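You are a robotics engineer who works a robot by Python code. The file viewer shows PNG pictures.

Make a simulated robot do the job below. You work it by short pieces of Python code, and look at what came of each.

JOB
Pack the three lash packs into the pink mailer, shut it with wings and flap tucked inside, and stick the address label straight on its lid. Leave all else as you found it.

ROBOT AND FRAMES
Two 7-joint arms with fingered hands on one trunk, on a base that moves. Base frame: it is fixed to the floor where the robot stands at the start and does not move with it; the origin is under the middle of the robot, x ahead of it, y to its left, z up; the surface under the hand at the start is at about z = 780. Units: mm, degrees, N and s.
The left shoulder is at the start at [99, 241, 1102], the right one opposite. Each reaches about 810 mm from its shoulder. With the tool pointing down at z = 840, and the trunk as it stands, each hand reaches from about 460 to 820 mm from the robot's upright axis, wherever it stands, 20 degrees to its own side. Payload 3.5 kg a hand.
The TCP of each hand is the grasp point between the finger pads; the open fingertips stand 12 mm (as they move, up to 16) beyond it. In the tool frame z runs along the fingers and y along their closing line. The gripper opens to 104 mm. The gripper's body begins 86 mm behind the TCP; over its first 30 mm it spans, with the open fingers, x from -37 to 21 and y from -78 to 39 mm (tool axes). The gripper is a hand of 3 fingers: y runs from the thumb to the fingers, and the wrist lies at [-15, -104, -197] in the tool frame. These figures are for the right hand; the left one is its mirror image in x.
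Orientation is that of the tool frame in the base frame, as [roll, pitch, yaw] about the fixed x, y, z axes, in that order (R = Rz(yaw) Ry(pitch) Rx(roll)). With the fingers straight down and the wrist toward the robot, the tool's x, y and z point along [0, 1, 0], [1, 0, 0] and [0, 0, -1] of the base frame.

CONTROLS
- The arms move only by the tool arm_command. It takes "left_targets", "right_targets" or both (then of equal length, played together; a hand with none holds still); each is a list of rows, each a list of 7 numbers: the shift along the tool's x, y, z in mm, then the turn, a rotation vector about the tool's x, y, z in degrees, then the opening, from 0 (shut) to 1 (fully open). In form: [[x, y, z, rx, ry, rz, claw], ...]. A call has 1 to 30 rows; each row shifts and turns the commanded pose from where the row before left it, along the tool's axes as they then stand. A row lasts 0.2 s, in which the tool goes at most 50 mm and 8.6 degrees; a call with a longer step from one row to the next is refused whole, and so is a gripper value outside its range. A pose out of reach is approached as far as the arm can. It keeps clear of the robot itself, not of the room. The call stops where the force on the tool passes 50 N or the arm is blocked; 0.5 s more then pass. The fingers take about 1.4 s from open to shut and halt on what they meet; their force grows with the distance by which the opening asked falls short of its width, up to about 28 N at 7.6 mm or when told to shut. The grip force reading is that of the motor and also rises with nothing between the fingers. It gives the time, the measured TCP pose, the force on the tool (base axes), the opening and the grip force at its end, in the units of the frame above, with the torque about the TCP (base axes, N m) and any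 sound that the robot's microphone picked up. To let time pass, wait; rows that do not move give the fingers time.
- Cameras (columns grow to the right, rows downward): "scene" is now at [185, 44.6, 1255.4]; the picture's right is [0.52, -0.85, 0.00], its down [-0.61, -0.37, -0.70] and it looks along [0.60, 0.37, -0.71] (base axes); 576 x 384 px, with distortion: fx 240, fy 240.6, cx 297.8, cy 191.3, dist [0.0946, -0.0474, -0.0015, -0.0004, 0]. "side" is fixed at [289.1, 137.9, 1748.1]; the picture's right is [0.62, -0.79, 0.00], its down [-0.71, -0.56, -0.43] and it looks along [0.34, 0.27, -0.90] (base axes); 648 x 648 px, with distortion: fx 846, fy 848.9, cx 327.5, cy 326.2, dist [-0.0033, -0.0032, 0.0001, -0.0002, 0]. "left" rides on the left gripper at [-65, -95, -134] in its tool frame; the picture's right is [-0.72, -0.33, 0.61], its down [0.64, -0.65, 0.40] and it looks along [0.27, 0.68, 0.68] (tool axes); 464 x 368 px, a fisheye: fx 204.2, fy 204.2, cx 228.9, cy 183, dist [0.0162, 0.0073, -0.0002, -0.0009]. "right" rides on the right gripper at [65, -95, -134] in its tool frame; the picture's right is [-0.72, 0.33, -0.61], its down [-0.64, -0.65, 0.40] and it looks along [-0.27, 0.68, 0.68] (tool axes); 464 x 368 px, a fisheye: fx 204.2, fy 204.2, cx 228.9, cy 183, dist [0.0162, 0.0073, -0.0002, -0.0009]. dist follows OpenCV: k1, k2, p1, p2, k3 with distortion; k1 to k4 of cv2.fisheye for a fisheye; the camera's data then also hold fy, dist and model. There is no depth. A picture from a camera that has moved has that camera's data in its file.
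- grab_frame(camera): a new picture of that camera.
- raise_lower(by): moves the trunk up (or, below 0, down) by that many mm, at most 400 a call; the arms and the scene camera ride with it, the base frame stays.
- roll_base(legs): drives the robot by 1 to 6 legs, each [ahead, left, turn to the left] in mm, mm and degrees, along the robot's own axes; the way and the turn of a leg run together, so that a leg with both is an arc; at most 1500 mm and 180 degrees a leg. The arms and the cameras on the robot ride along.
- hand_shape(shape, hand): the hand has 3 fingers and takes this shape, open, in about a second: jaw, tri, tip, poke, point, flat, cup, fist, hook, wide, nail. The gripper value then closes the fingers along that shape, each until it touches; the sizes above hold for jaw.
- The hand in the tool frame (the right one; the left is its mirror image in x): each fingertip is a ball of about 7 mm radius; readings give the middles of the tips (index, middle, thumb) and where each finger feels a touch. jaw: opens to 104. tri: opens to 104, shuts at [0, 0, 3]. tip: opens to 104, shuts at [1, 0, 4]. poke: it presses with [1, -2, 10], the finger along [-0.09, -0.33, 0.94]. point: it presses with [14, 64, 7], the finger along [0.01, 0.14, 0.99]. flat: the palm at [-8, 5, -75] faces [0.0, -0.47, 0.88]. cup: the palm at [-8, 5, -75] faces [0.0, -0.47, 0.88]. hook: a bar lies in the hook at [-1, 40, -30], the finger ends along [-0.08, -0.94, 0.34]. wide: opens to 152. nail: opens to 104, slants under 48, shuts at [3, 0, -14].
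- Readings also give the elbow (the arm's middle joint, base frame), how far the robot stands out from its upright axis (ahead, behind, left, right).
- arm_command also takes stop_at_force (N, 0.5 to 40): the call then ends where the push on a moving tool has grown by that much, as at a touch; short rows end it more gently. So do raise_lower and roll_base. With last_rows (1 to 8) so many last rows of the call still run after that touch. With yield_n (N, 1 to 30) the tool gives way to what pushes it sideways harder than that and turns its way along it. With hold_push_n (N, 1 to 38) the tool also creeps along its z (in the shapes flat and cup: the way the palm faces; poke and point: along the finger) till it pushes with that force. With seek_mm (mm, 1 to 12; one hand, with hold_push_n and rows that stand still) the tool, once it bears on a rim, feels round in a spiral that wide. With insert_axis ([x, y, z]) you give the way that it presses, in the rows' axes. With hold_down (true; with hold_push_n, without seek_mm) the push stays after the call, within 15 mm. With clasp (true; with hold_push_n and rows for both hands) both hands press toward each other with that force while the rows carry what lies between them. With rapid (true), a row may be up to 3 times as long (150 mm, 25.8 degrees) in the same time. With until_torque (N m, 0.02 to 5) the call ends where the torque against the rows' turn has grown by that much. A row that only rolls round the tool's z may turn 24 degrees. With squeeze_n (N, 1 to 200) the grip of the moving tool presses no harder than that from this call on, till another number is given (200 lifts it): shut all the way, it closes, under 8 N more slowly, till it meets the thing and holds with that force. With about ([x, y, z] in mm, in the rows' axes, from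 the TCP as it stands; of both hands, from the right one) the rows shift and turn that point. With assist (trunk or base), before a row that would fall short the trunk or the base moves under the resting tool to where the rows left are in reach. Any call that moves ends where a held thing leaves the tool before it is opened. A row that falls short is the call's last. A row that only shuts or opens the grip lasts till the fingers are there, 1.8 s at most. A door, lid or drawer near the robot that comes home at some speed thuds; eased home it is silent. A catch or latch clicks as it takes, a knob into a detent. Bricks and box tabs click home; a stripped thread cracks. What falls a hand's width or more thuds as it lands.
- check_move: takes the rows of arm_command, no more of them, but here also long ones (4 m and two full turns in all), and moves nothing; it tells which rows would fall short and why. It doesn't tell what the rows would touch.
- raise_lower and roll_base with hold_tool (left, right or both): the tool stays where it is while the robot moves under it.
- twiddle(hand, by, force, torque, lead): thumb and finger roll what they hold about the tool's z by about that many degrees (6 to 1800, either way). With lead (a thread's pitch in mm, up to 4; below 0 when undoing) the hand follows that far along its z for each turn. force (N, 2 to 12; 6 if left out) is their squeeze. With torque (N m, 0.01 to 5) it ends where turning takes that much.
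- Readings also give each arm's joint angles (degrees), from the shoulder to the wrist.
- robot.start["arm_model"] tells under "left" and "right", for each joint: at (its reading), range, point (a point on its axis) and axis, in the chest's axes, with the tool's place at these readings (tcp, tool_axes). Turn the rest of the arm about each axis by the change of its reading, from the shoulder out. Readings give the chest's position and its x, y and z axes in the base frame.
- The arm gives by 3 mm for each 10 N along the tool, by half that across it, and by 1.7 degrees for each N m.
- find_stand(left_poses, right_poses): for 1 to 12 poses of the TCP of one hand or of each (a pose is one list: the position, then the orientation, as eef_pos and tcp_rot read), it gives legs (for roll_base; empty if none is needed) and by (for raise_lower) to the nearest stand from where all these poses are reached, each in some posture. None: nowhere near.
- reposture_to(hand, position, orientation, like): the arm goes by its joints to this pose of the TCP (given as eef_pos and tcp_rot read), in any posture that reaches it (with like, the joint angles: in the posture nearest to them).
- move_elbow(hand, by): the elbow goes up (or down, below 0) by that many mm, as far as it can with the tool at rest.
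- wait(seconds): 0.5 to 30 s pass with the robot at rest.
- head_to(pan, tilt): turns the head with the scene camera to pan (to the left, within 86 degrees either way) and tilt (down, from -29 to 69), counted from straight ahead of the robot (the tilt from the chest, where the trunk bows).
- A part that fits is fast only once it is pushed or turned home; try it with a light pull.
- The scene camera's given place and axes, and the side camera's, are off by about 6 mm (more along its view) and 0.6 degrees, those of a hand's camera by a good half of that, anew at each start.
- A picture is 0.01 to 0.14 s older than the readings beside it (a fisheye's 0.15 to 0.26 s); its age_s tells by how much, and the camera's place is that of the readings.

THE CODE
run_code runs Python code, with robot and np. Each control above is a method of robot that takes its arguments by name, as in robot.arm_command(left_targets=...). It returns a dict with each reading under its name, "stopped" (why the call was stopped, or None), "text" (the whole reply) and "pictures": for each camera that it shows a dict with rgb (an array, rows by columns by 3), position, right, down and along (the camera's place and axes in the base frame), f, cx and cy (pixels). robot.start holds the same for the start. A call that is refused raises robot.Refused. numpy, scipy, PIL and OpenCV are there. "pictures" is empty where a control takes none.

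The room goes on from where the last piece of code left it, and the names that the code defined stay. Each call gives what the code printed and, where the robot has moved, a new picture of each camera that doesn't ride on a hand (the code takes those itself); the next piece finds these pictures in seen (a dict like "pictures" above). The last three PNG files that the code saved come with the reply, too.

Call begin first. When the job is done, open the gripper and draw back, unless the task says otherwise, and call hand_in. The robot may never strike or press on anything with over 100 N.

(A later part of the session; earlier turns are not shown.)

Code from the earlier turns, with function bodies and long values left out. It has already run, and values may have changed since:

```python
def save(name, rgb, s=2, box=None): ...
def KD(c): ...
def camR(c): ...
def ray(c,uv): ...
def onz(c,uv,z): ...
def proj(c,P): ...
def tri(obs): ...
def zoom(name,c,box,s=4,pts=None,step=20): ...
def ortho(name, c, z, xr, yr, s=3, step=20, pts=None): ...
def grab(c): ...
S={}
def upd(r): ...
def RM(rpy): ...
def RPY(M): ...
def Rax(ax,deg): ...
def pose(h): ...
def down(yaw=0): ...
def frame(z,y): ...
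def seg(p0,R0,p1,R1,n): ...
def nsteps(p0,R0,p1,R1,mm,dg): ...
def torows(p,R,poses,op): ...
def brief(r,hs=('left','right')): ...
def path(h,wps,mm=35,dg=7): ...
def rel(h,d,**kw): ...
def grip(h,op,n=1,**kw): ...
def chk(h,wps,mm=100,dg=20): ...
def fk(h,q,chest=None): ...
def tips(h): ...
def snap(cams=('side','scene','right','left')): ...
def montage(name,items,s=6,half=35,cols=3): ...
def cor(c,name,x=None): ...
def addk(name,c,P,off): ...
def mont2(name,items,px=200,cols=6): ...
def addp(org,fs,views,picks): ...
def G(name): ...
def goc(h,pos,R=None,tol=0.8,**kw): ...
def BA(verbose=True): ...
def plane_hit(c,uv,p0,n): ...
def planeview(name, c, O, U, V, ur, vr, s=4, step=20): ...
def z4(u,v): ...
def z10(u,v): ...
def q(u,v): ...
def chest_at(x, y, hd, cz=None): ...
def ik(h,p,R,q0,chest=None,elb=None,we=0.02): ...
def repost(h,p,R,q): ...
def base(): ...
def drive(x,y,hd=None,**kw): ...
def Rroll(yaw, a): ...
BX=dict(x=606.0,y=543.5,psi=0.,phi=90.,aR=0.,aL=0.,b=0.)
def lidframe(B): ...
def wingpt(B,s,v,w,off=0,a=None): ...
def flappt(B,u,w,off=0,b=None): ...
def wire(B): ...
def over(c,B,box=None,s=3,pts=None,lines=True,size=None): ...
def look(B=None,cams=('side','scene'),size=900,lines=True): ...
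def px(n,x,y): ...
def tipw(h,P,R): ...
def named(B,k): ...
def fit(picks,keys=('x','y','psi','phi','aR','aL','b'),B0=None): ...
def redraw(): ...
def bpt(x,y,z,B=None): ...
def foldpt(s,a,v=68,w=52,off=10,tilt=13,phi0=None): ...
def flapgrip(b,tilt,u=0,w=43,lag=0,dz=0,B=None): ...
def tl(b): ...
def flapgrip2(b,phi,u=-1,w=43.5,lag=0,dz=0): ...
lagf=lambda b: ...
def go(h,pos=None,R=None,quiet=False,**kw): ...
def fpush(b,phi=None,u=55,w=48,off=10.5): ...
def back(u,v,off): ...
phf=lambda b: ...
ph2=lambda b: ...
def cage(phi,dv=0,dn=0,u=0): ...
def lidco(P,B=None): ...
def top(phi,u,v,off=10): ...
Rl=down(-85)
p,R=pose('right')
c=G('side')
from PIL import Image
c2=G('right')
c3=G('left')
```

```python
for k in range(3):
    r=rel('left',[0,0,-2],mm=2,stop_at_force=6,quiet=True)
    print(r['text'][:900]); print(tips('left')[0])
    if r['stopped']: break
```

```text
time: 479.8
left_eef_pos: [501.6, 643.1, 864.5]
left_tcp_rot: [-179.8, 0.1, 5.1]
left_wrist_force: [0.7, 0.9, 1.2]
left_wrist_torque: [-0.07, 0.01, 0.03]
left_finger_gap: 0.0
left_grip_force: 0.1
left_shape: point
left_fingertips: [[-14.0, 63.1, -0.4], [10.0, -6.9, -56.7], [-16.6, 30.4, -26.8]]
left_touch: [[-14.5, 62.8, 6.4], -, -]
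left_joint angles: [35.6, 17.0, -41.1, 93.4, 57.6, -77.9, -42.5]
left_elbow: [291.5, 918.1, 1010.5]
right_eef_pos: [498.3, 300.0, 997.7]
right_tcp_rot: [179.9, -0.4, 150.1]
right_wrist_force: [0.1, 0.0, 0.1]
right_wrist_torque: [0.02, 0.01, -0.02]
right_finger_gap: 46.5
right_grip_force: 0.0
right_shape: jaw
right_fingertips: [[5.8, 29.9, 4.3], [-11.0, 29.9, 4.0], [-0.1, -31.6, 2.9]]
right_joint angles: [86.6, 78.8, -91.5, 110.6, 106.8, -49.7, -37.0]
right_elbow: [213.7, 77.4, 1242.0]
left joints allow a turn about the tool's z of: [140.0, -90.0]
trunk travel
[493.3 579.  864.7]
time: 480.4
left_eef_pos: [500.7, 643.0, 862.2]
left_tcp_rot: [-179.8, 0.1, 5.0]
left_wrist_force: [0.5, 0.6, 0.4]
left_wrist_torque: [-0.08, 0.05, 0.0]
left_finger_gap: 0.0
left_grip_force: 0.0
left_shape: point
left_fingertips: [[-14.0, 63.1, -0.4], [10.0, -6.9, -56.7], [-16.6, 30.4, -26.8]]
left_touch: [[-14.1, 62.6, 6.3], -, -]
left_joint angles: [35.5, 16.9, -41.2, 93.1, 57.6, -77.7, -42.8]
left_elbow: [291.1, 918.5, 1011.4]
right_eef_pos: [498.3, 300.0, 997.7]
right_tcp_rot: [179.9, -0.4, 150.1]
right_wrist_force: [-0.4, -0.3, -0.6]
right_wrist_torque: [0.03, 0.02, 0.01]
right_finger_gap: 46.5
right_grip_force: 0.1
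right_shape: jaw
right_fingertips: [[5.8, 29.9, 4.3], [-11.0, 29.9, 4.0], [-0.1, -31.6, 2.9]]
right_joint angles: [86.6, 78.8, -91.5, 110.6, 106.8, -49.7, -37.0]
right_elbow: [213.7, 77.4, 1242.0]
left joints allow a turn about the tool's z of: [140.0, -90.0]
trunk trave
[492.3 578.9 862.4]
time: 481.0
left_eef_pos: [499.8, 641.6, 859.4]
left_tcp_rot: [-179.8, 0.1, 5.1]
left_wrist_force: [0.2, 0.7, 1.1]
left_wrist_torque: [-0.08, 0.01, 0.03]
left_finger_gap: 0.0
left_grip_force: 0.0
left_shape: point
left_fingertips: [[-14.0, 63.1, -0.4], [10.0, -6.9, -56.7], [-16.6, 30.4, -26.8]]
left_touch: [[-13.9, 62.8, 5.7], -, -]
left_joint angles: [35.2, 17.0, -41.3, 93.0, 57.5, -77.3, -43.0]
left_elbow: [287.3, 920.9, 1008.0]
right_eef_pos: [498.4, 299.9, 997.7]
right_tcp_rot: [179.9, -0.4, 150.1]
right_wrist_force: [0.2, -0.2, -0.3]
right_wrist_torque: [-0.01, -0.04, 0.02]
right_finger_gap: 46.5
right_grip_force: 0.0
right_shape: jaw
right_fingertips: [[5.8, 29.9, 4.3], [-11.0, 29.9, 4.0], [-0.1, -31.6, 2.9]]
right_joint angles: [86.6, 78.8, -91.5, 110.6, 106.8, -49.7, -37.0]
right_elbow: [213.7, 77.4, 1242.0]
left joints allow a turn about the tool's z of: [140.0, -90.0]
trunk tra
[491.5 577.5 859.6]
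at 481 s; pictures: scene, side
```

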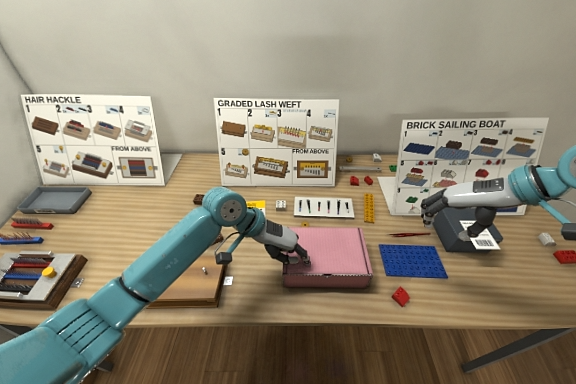

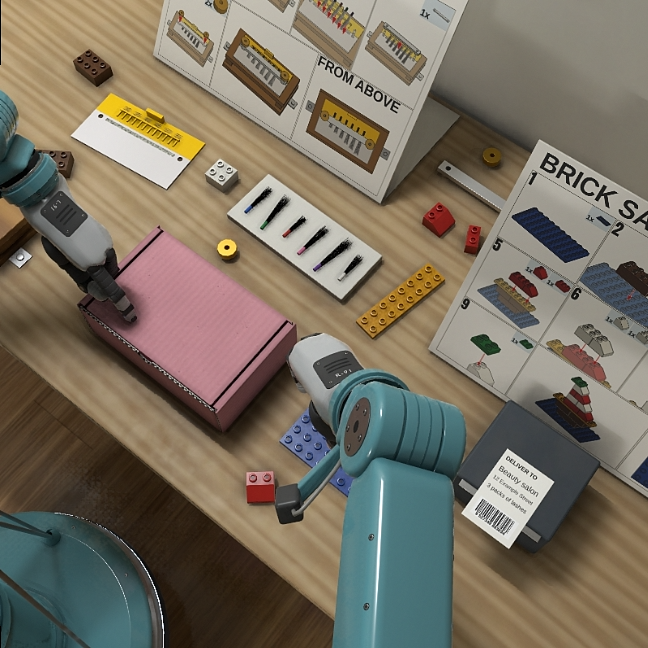

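```python
print(r['text'])
c=G('side'); Image.fromarray(c['rgb'][200:450,60:320]).resize((1040,1000),Image.BICUBIC).save('a.png')
c2=G('right'); Image.fromarray(c2['rgb'][70:220,110:240]).resize((910,1050),Image.BICUBIC).save('b.png')
c3=G('left'); Image.fromarray(c3['rgb'][80:290,140:320]).resize((900,1050),Image.BICUBIC).save('c.png')
```

```text
time: 481.0
left_eef_pos: [499.8, 641.6, 859.4]
left_tcp_rot: [-179.8, 0.1, 5.1]
left_wrist_force: [0.2, 0.7, 1.1]
left_wrist_torque: [-0.08, 0.01, 0.03]
left_finger_gap: 0.0
left_grip_force: 0.0
left_shape: point
left_fingertips: [[-14.0, 63.1, -0.4], [10.0, -6.9, -56.7], [-16.6, 30.4, -26.8]]
left_touch: [[-13.9, 62.8, 5.7], -, -]
left_joint angles: [35.2, 17.0, -41.3, 93.0, 57.5, -77.3, -43.0]
left_elbow: [287.3, 920.9, 1008.0]
right_eef_pos: [498.4, 299.9, 997.7]
right_tcp_rot: [179.9, -0.4, 150.1]
right_wrist_force: [0.2, -0.2, -0.3]
right_wrist_torque: [-0.01, -0.04, 0.02]
right_finger_gap: 46.5
right_grip_force: 0.0
right_shape: jaw
right_fingertips: [[5.8, 29.9, 4.3], [-11.0, 29.9, 4.0], [-0.1, -31.6, 2.9]]
right_joint angles: [86.6, 78.8, -91.5, 110.6, 106.8, -49.7, -37.0]
right_elbow: [213.7, 77.4, 1242.0]
left joints allow a turn about the tool's z of: [140.0, -90.0]
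trunk travel left (down, up): [-349.0, 405.0]
robot x, y, heading: [72.4, 607.3, 0.2]
stands out: [487.0, 240.0, 383.0, 594.0]
chest position: [104.6, 606.4, 1255.7]
chest axes: [[0.9959, 0.0053, -0.0908], [-0.0053, 1.0, 0.0], [0.0908, 0.0004, 0.9959]]
head pan, tilt: [0.1, 44.9]
at 481 s; pictures: a.png, b.png, c.png
```

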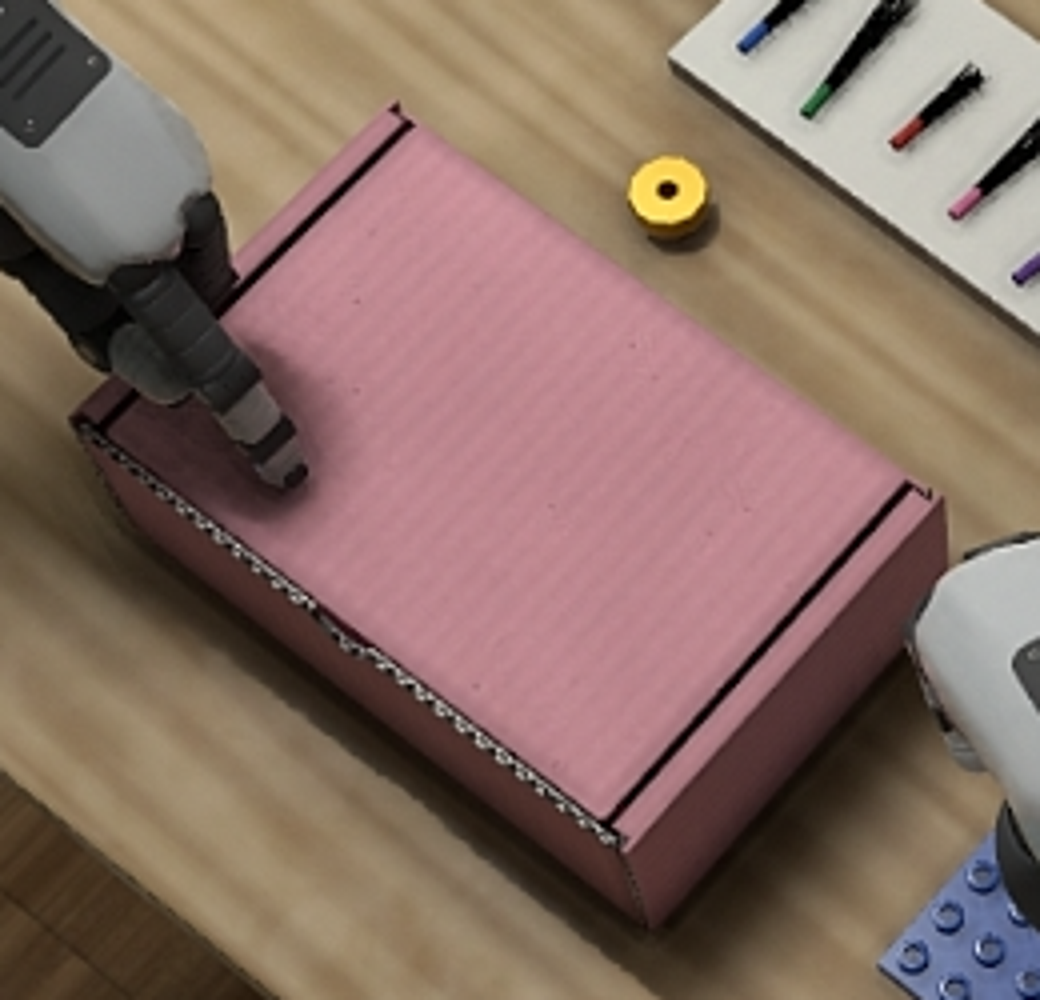

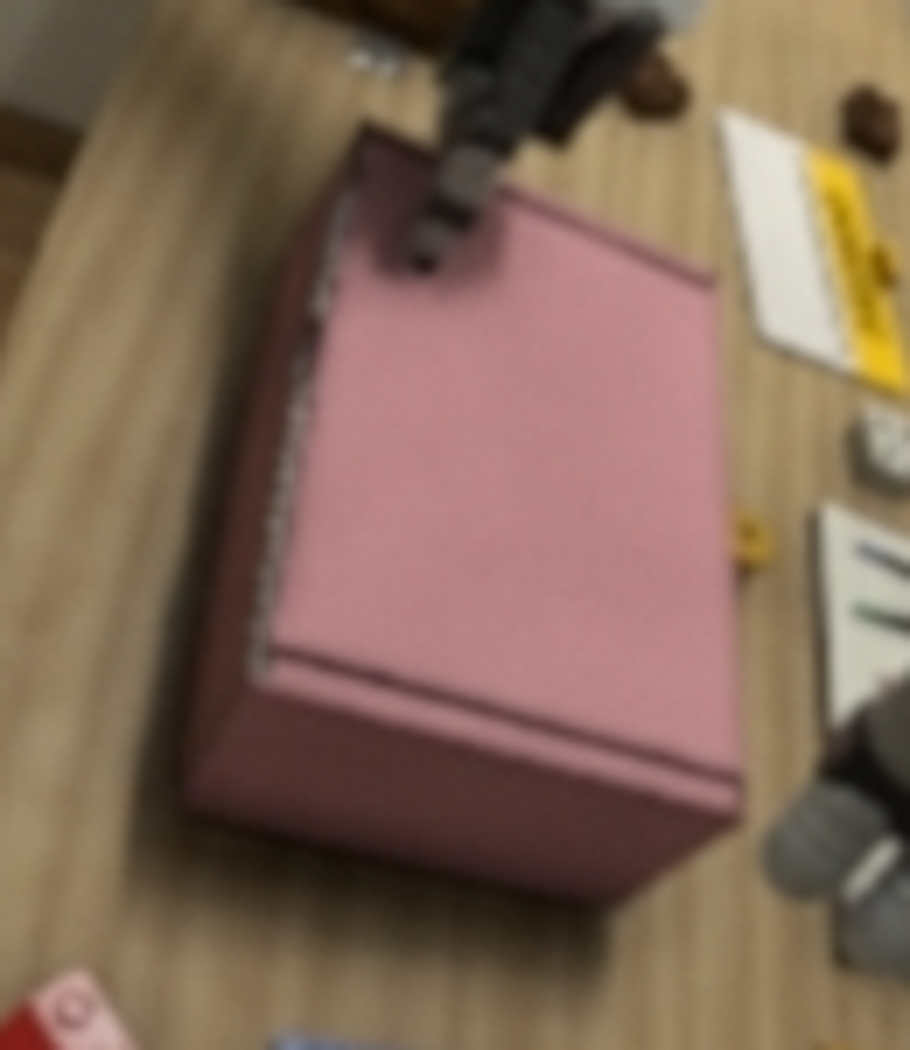

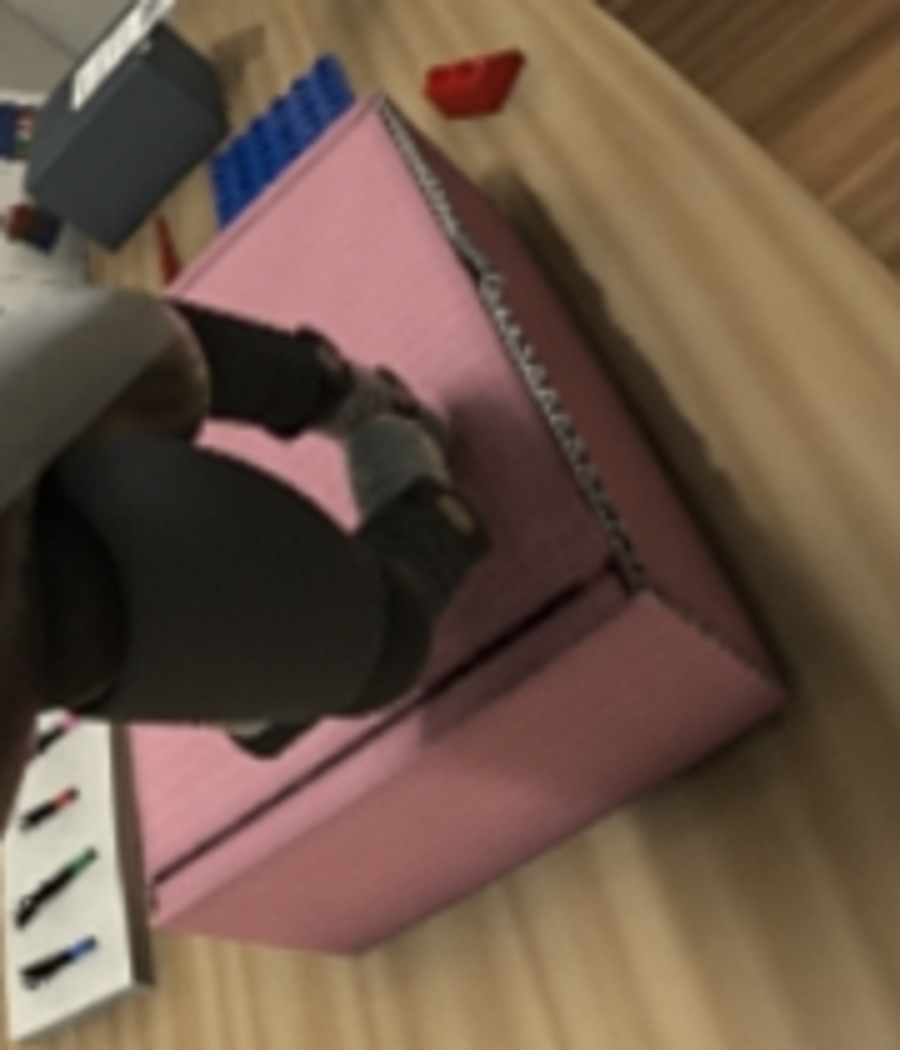

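```python
p0=pose('left')[0].copy()
for k in range(2):
    r=go('left',np.array([p0[0]+1,p0[1]+1,p0[2]-2*(k+1)]),Rl,mm=2,stop_at_force=5,quiet=True)
    print([l for l in r['text'].split('\n') if any(w in l for w in ('left_eef','left_wrist_f','sound','click','stop','left_touch','heard'))]); print(tips('left')[0])
    if r['stopped']: break
r=upd(robot.wait(seconds=0.6)); print([l for l in r['text'].split('\n') if any(w in l for w in ('left_eef','left_mean','sound','click','stop','left_touch','heard'))])
c=G('side'); Image.fromarray(c['rgb'][200:450,60:320]).resize((1040,1000),Image.BICUBIC).save('a.png')
c3=G('left'); Image.fromarray(c3['rgb'][80:290,140:320]).resize((900,1050),Image.BICUBIC).save('c.png')
```

```text
['left_eef_pos: [501.8, 642.3, 858.7]', 'left_wrist_force: [-0.3, -0.3, 0.7]', 'left_touch: [[-13.8, 63.5, 4.9], -, -]']
[493.4 578.2 858.9]
['left_eef_pos: [501.8, 643.8, 855.6]', 'left_wrist_force: [-0.7, -0.6, 1.0]', 'left_touch: [[-13.8, 63.3, 5.4], -, -]']
[493.2 579.7 856.5]
['left_eef_pos: [499.9, 643.2, 854.8]', 'left_mean force: [-0.22, -0.51, 0.94]', 'left_touch: [[-13.0, 61.5, 5.7], -, -]']
at 483 s; pictures: scene, side, a.png, c.png
```

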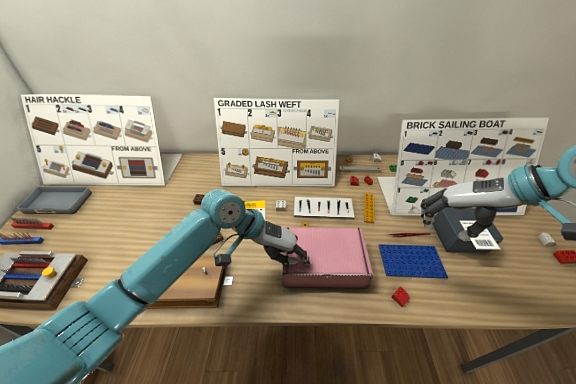

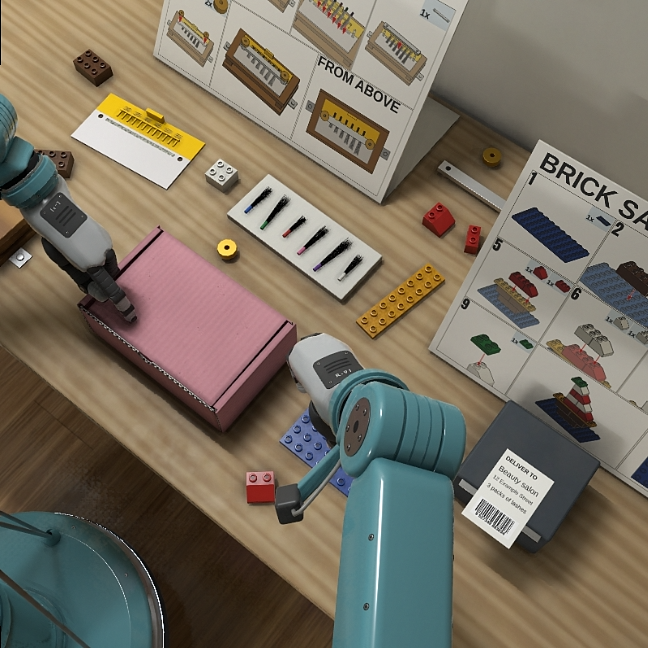

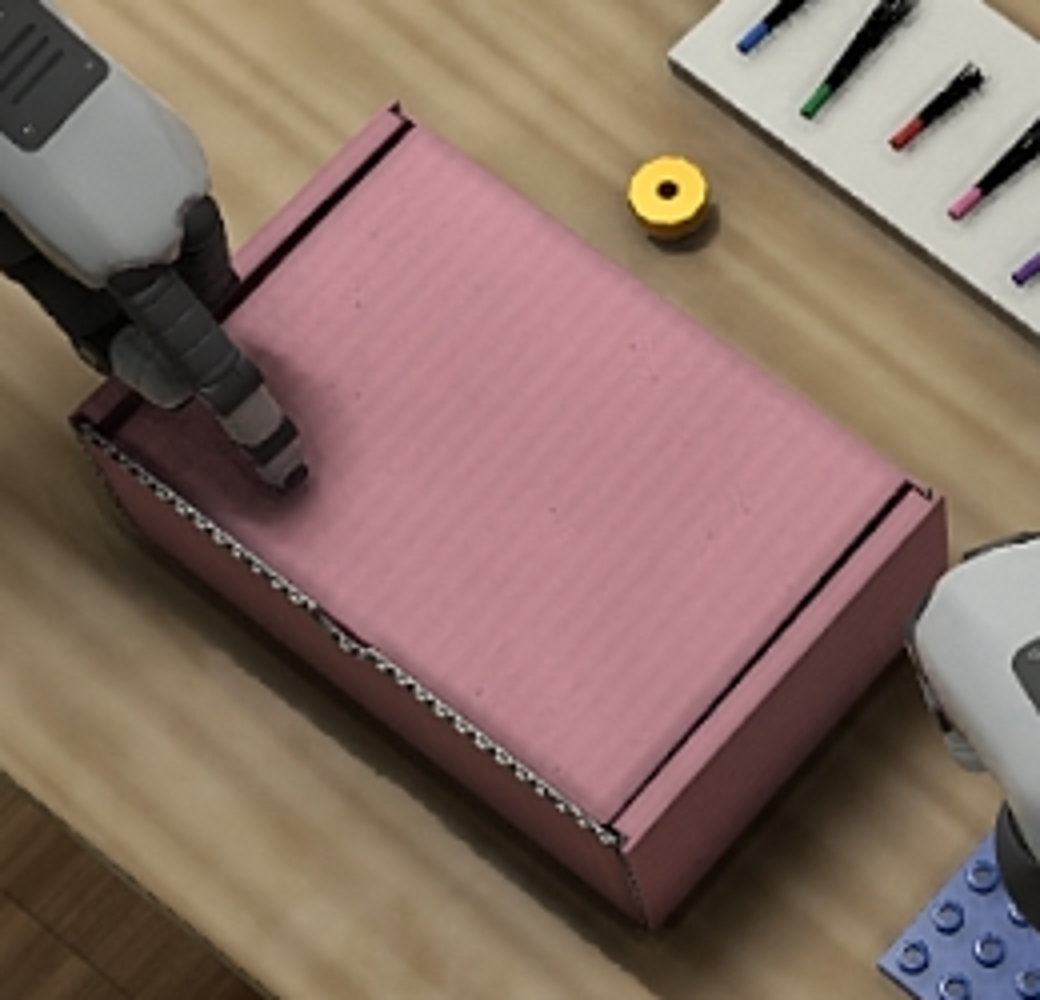

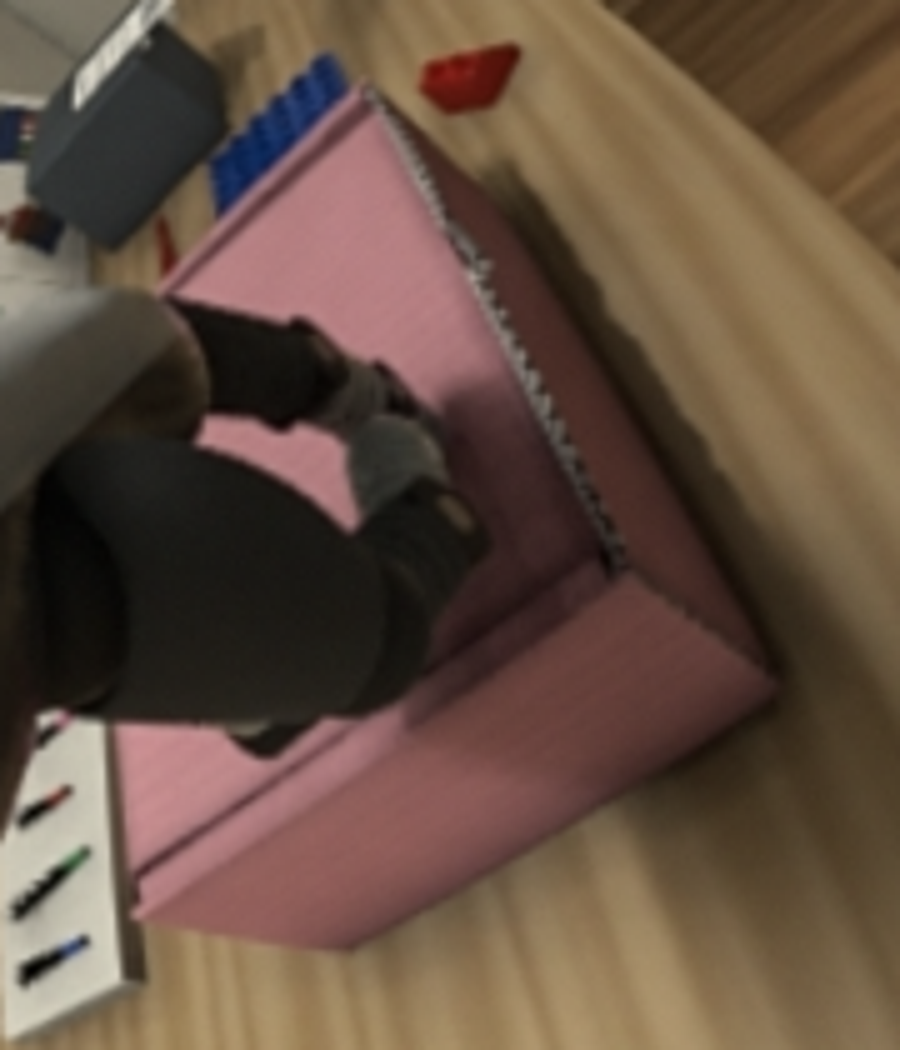

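```python
def fl(r,ws=('left_eef','left_mean','sound','click','stop','left_touch','heard')): print([l for l in r['text'].split('\n') if any(w in l for w in ws)])
for z in (858,861,864,868,873):
    r=go('left',np.array([501,643,z]),Rl,mm=2,quiet=True,hold=2)
    fl(r)
c=G('side'); Image.fromarray(c['rgb'][200:450,60:320]).resize((1040,1000),Image.BICUBIC).save('a.png')
c3=G('left'); Image.fromarray(c3['rgb'][80:290,140:320]).resize((900,1050),Image.BICUBIC).save('c.png')
```

```text
['left_eef_pos: [501.8, 643.9, 856.9]', 'left_mean force: [-0.36, -0.22, 0.97]', 'left_touch: [[-13.0, 61.9, 6.1], -, -]']
['left_eef_pos: [501.6, 642.9, 862.7]', 'left_mean force: [0.27, 0.48, 0.65]', 'left_touch: [[-13.6, 62.1, 5.2], -, -]']
['left_eef_pos: [500.1, 643.9, 863.0]', 'left_mean force: [0.14, 0.54, 0.82]', 'left_touch: [[-14.0, 63.2, 6.9], -, -]']
['left_eef_pos: [501.0, 642.4, 866.5]', 'left_mean force: [-0.39, 0.03, 0.57]', 'left_touch: [[-13.9, 62.0, 5.7], -, -]']
['left_eef_pos: [499.7, 641.2, 873.8]', 'left_mean force: [0.01, 0.1, 0.18]', 'left_touch: [[-14.2, 62.2, 7.8], -, -]']
at 489 s; pictures: scene, side, a.png, c.png
```

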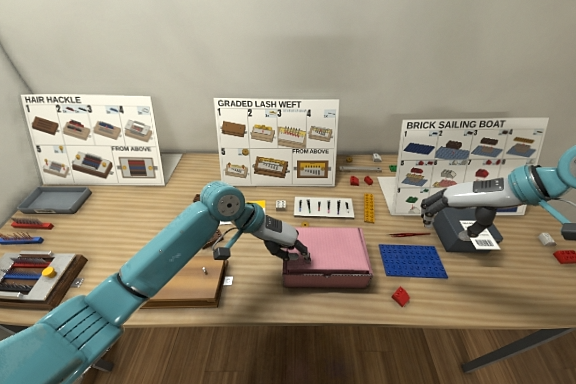

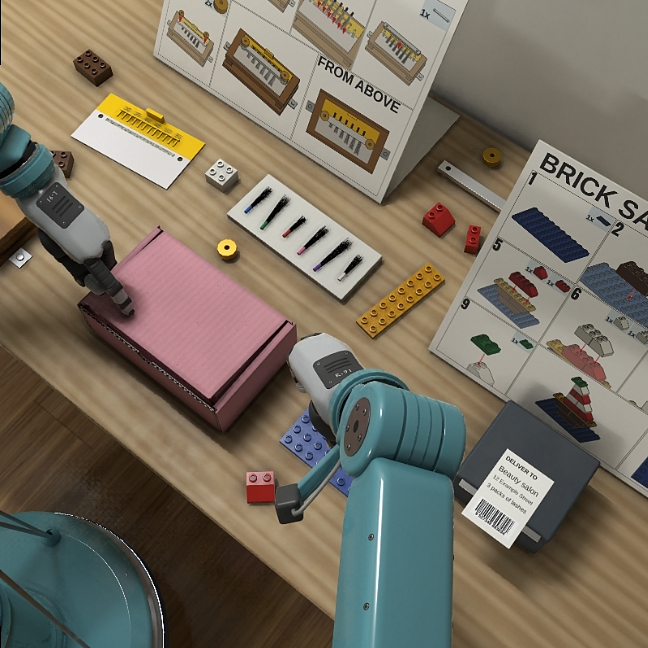

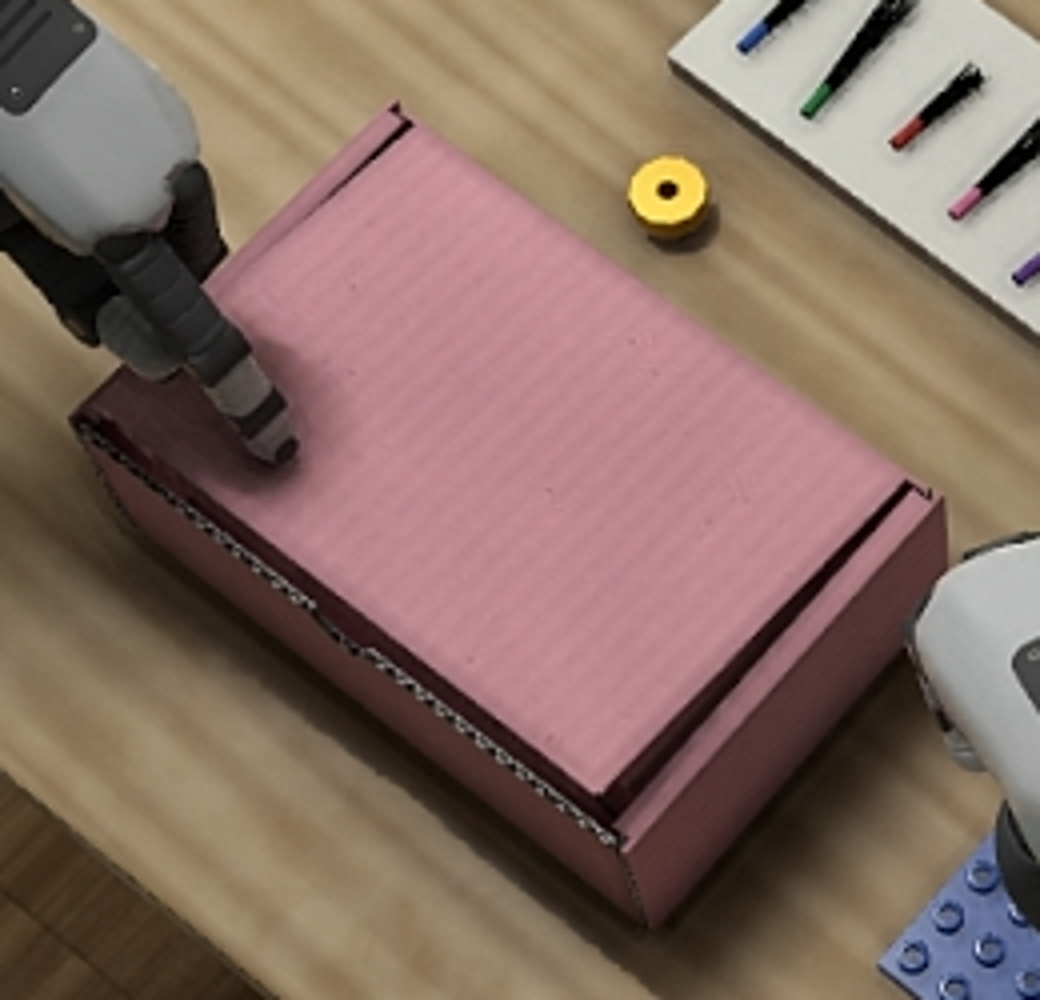

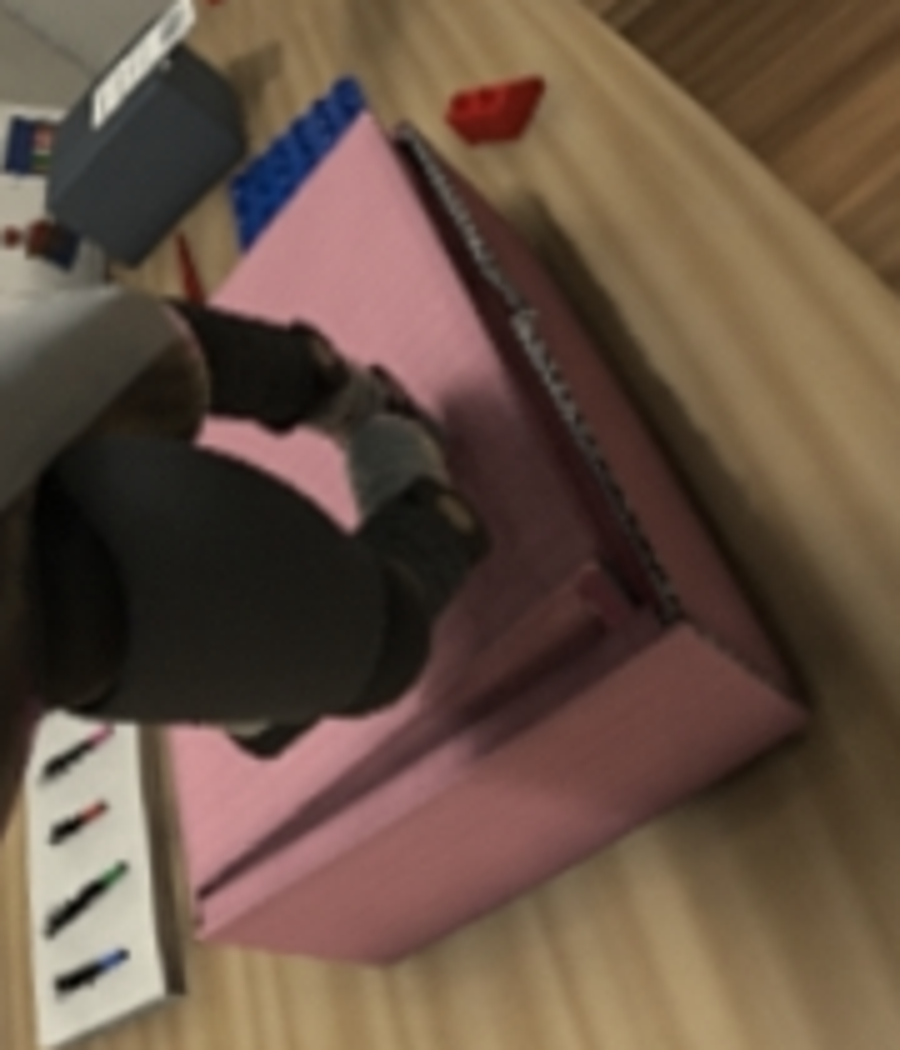

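```python
for z in (873,877,881,886):
    r=go('left',np.array([501,643,z]),Rl,mm=2,quiet=True)
    r=upd(robot.wait(seconds=1.5)); fl(r)
c=G('side'); Image.fromarray(c['rgb'][200:450,60:320]).resize((1040,1000),Image.BICUBIC).save('a.png')
c2=G('right'); Image.fromarray(c2['rgb'][70:220,110:240]).resize((910,1050),Image.BICUBIC).save('b.png')
c3=G('left'); Image.fromarray(c3['rgb'][80:290,140:320]).resize((900,1050),Image.BICUBIC).save('c.png')
```

```text
['left_eef_pos: [502.4, 644.4, 874.1]', 'left_mean force: [-0.09, 0.02, 0.8]', 'left_touch: [[-14.3, 61.7, 7.4], -, -]']
['left_eef_pos: [501.0, 642.3, 876.3]', 'left_mean force: [0.0, 0.01, 0.61]', 'left_touch: [[-14.3, 63.5, 6.3], -, -]']
['left_eef_pos: [501.5, 642.6, 881.7]', 'left_mean force: [0.25, 0.06, 0.21]']
['left_eef_pos: [500.3, 644.2, 884.6]', 'left_mean force: [-0.1, -0.13, 0.35]']
at 498 s; pictures: scene, side, a.png, b.png, c.png
```

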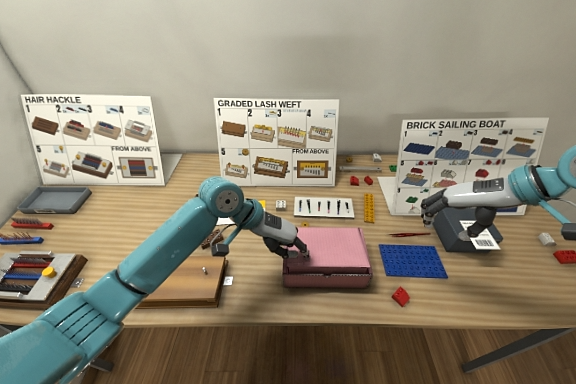

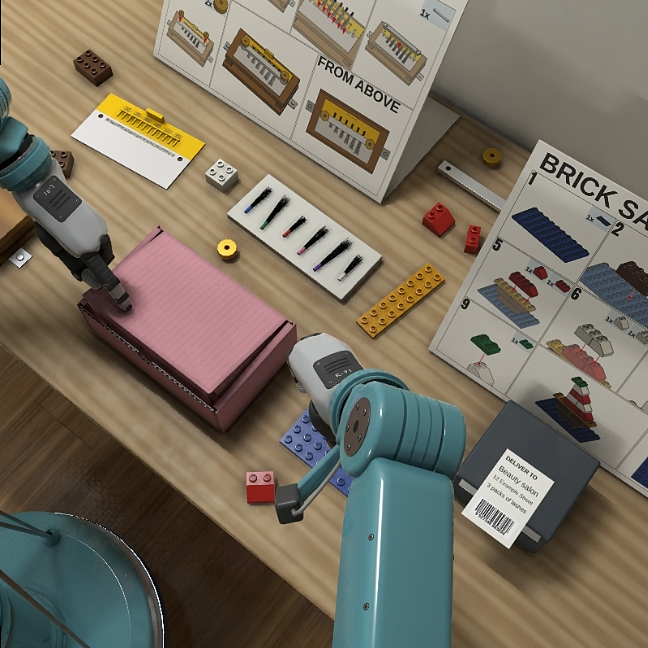

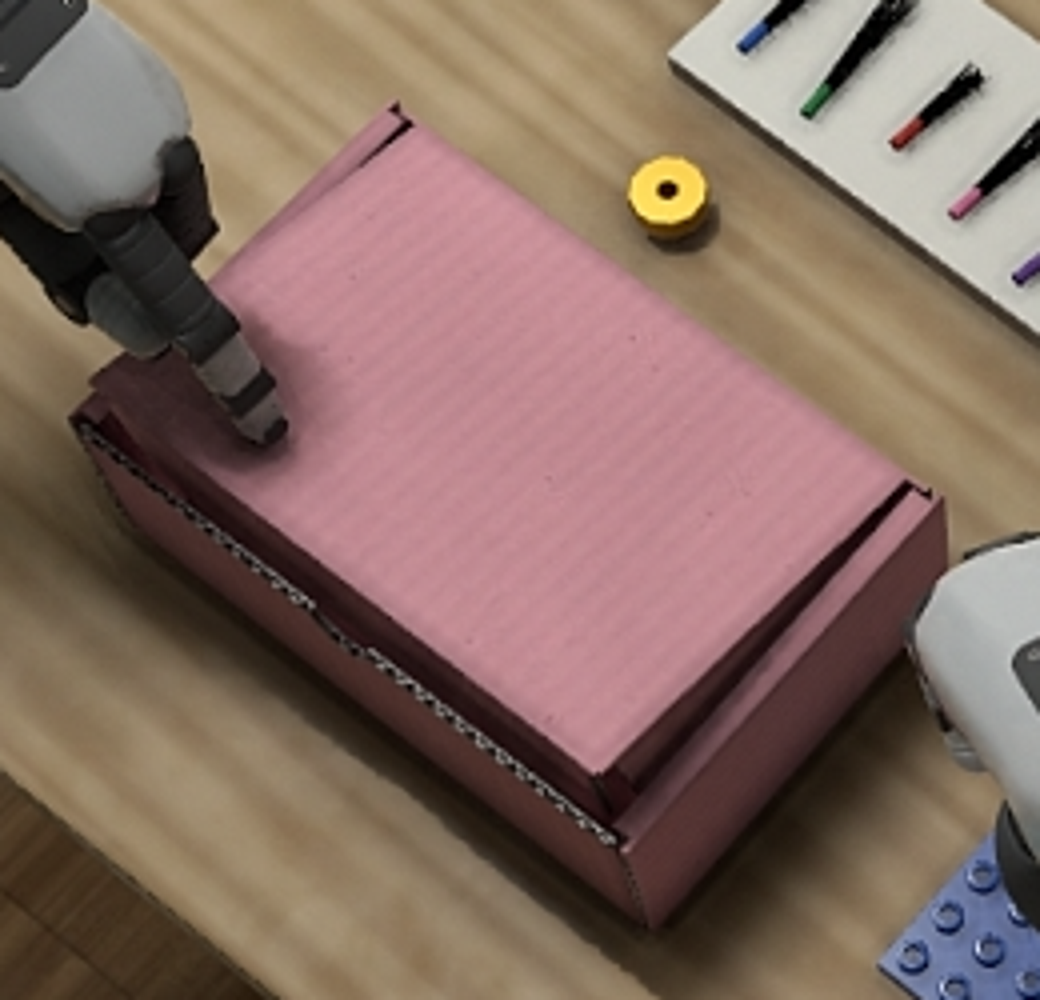

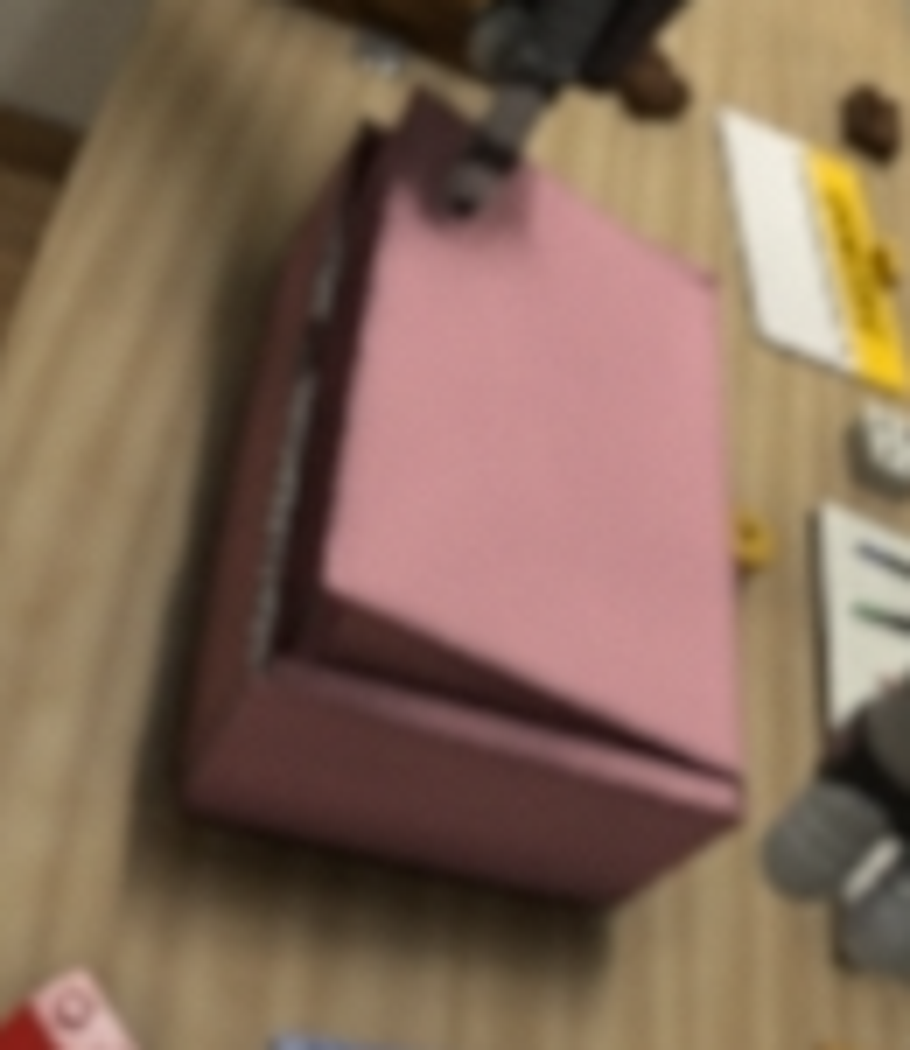

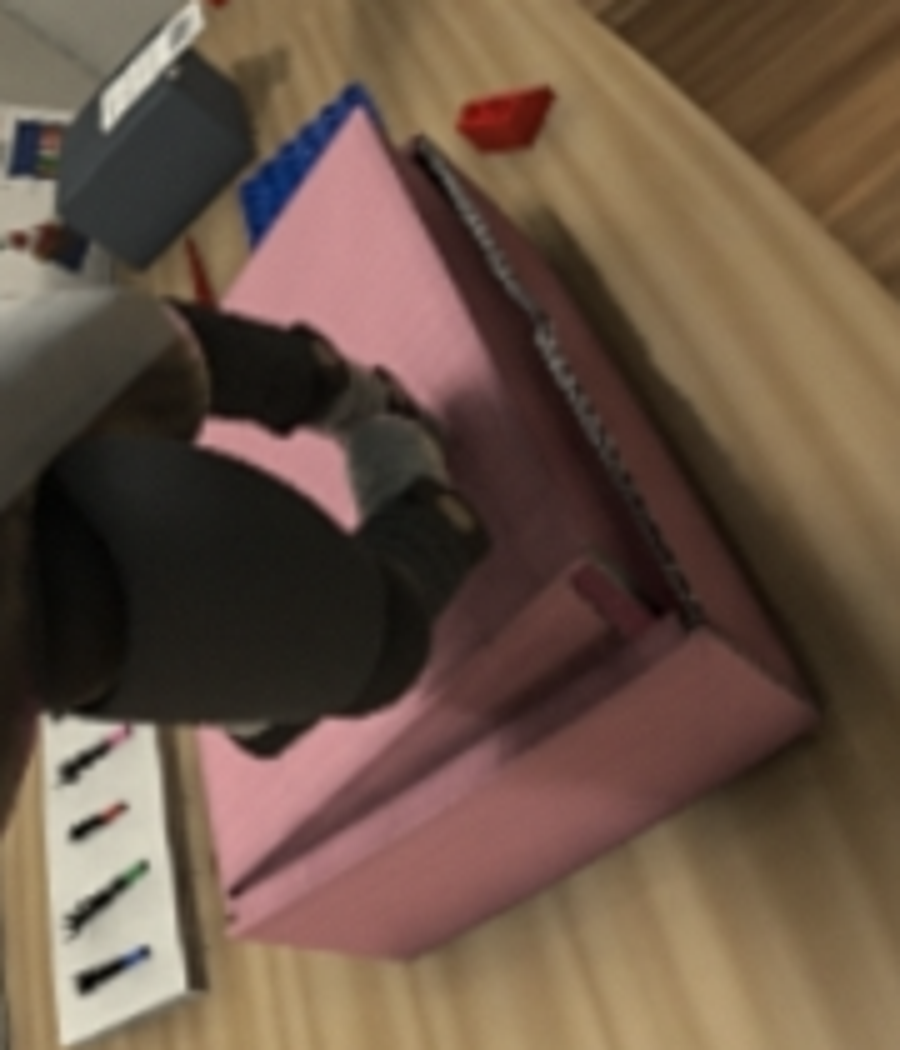

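```python
ims=[]
for z in (892,900,908):
    r=go('left',np.array([503,643,z]),Rl,mm=3,quiet=True)
    r=upd(robot.wait(seconds=1.0)); fl(r)
    c2=G('right'); ims.append(np.array(Image.fromarray(c2['rgb'][60:220,120:240]).resize((480,640),Image.BICUBIC)))
Image.fromarray(np.hstack(ims)).save('b.png')
c=G('side'); Image.fromarray(c['rgb'][200:450,60:320]).resize((1040,1000),Image.BICUBIC).save('a.png')
c3=G('left'); Image.fromarray(c3['rgb'][80:290,140:320]).resize((900,1050),Image.BICUBIC).save('c.png')
```

```text
['left_eef_pos: [503.5, 642.0, 891.7]', 'left_mean force: [0.12, 0.01, 0.41]']
['left_eef_pos: [502.3, 644.2, 901.1]', 'left_mean force: [0.13, -0.11, 0.41]']
['left_eef_pos: [504.2, 641.4, 909.3]', 'left_mean force: [0.09, -0.07, 0.04]']
at 504 s; pictures: scene, side, b.png, a.png, c.png
```

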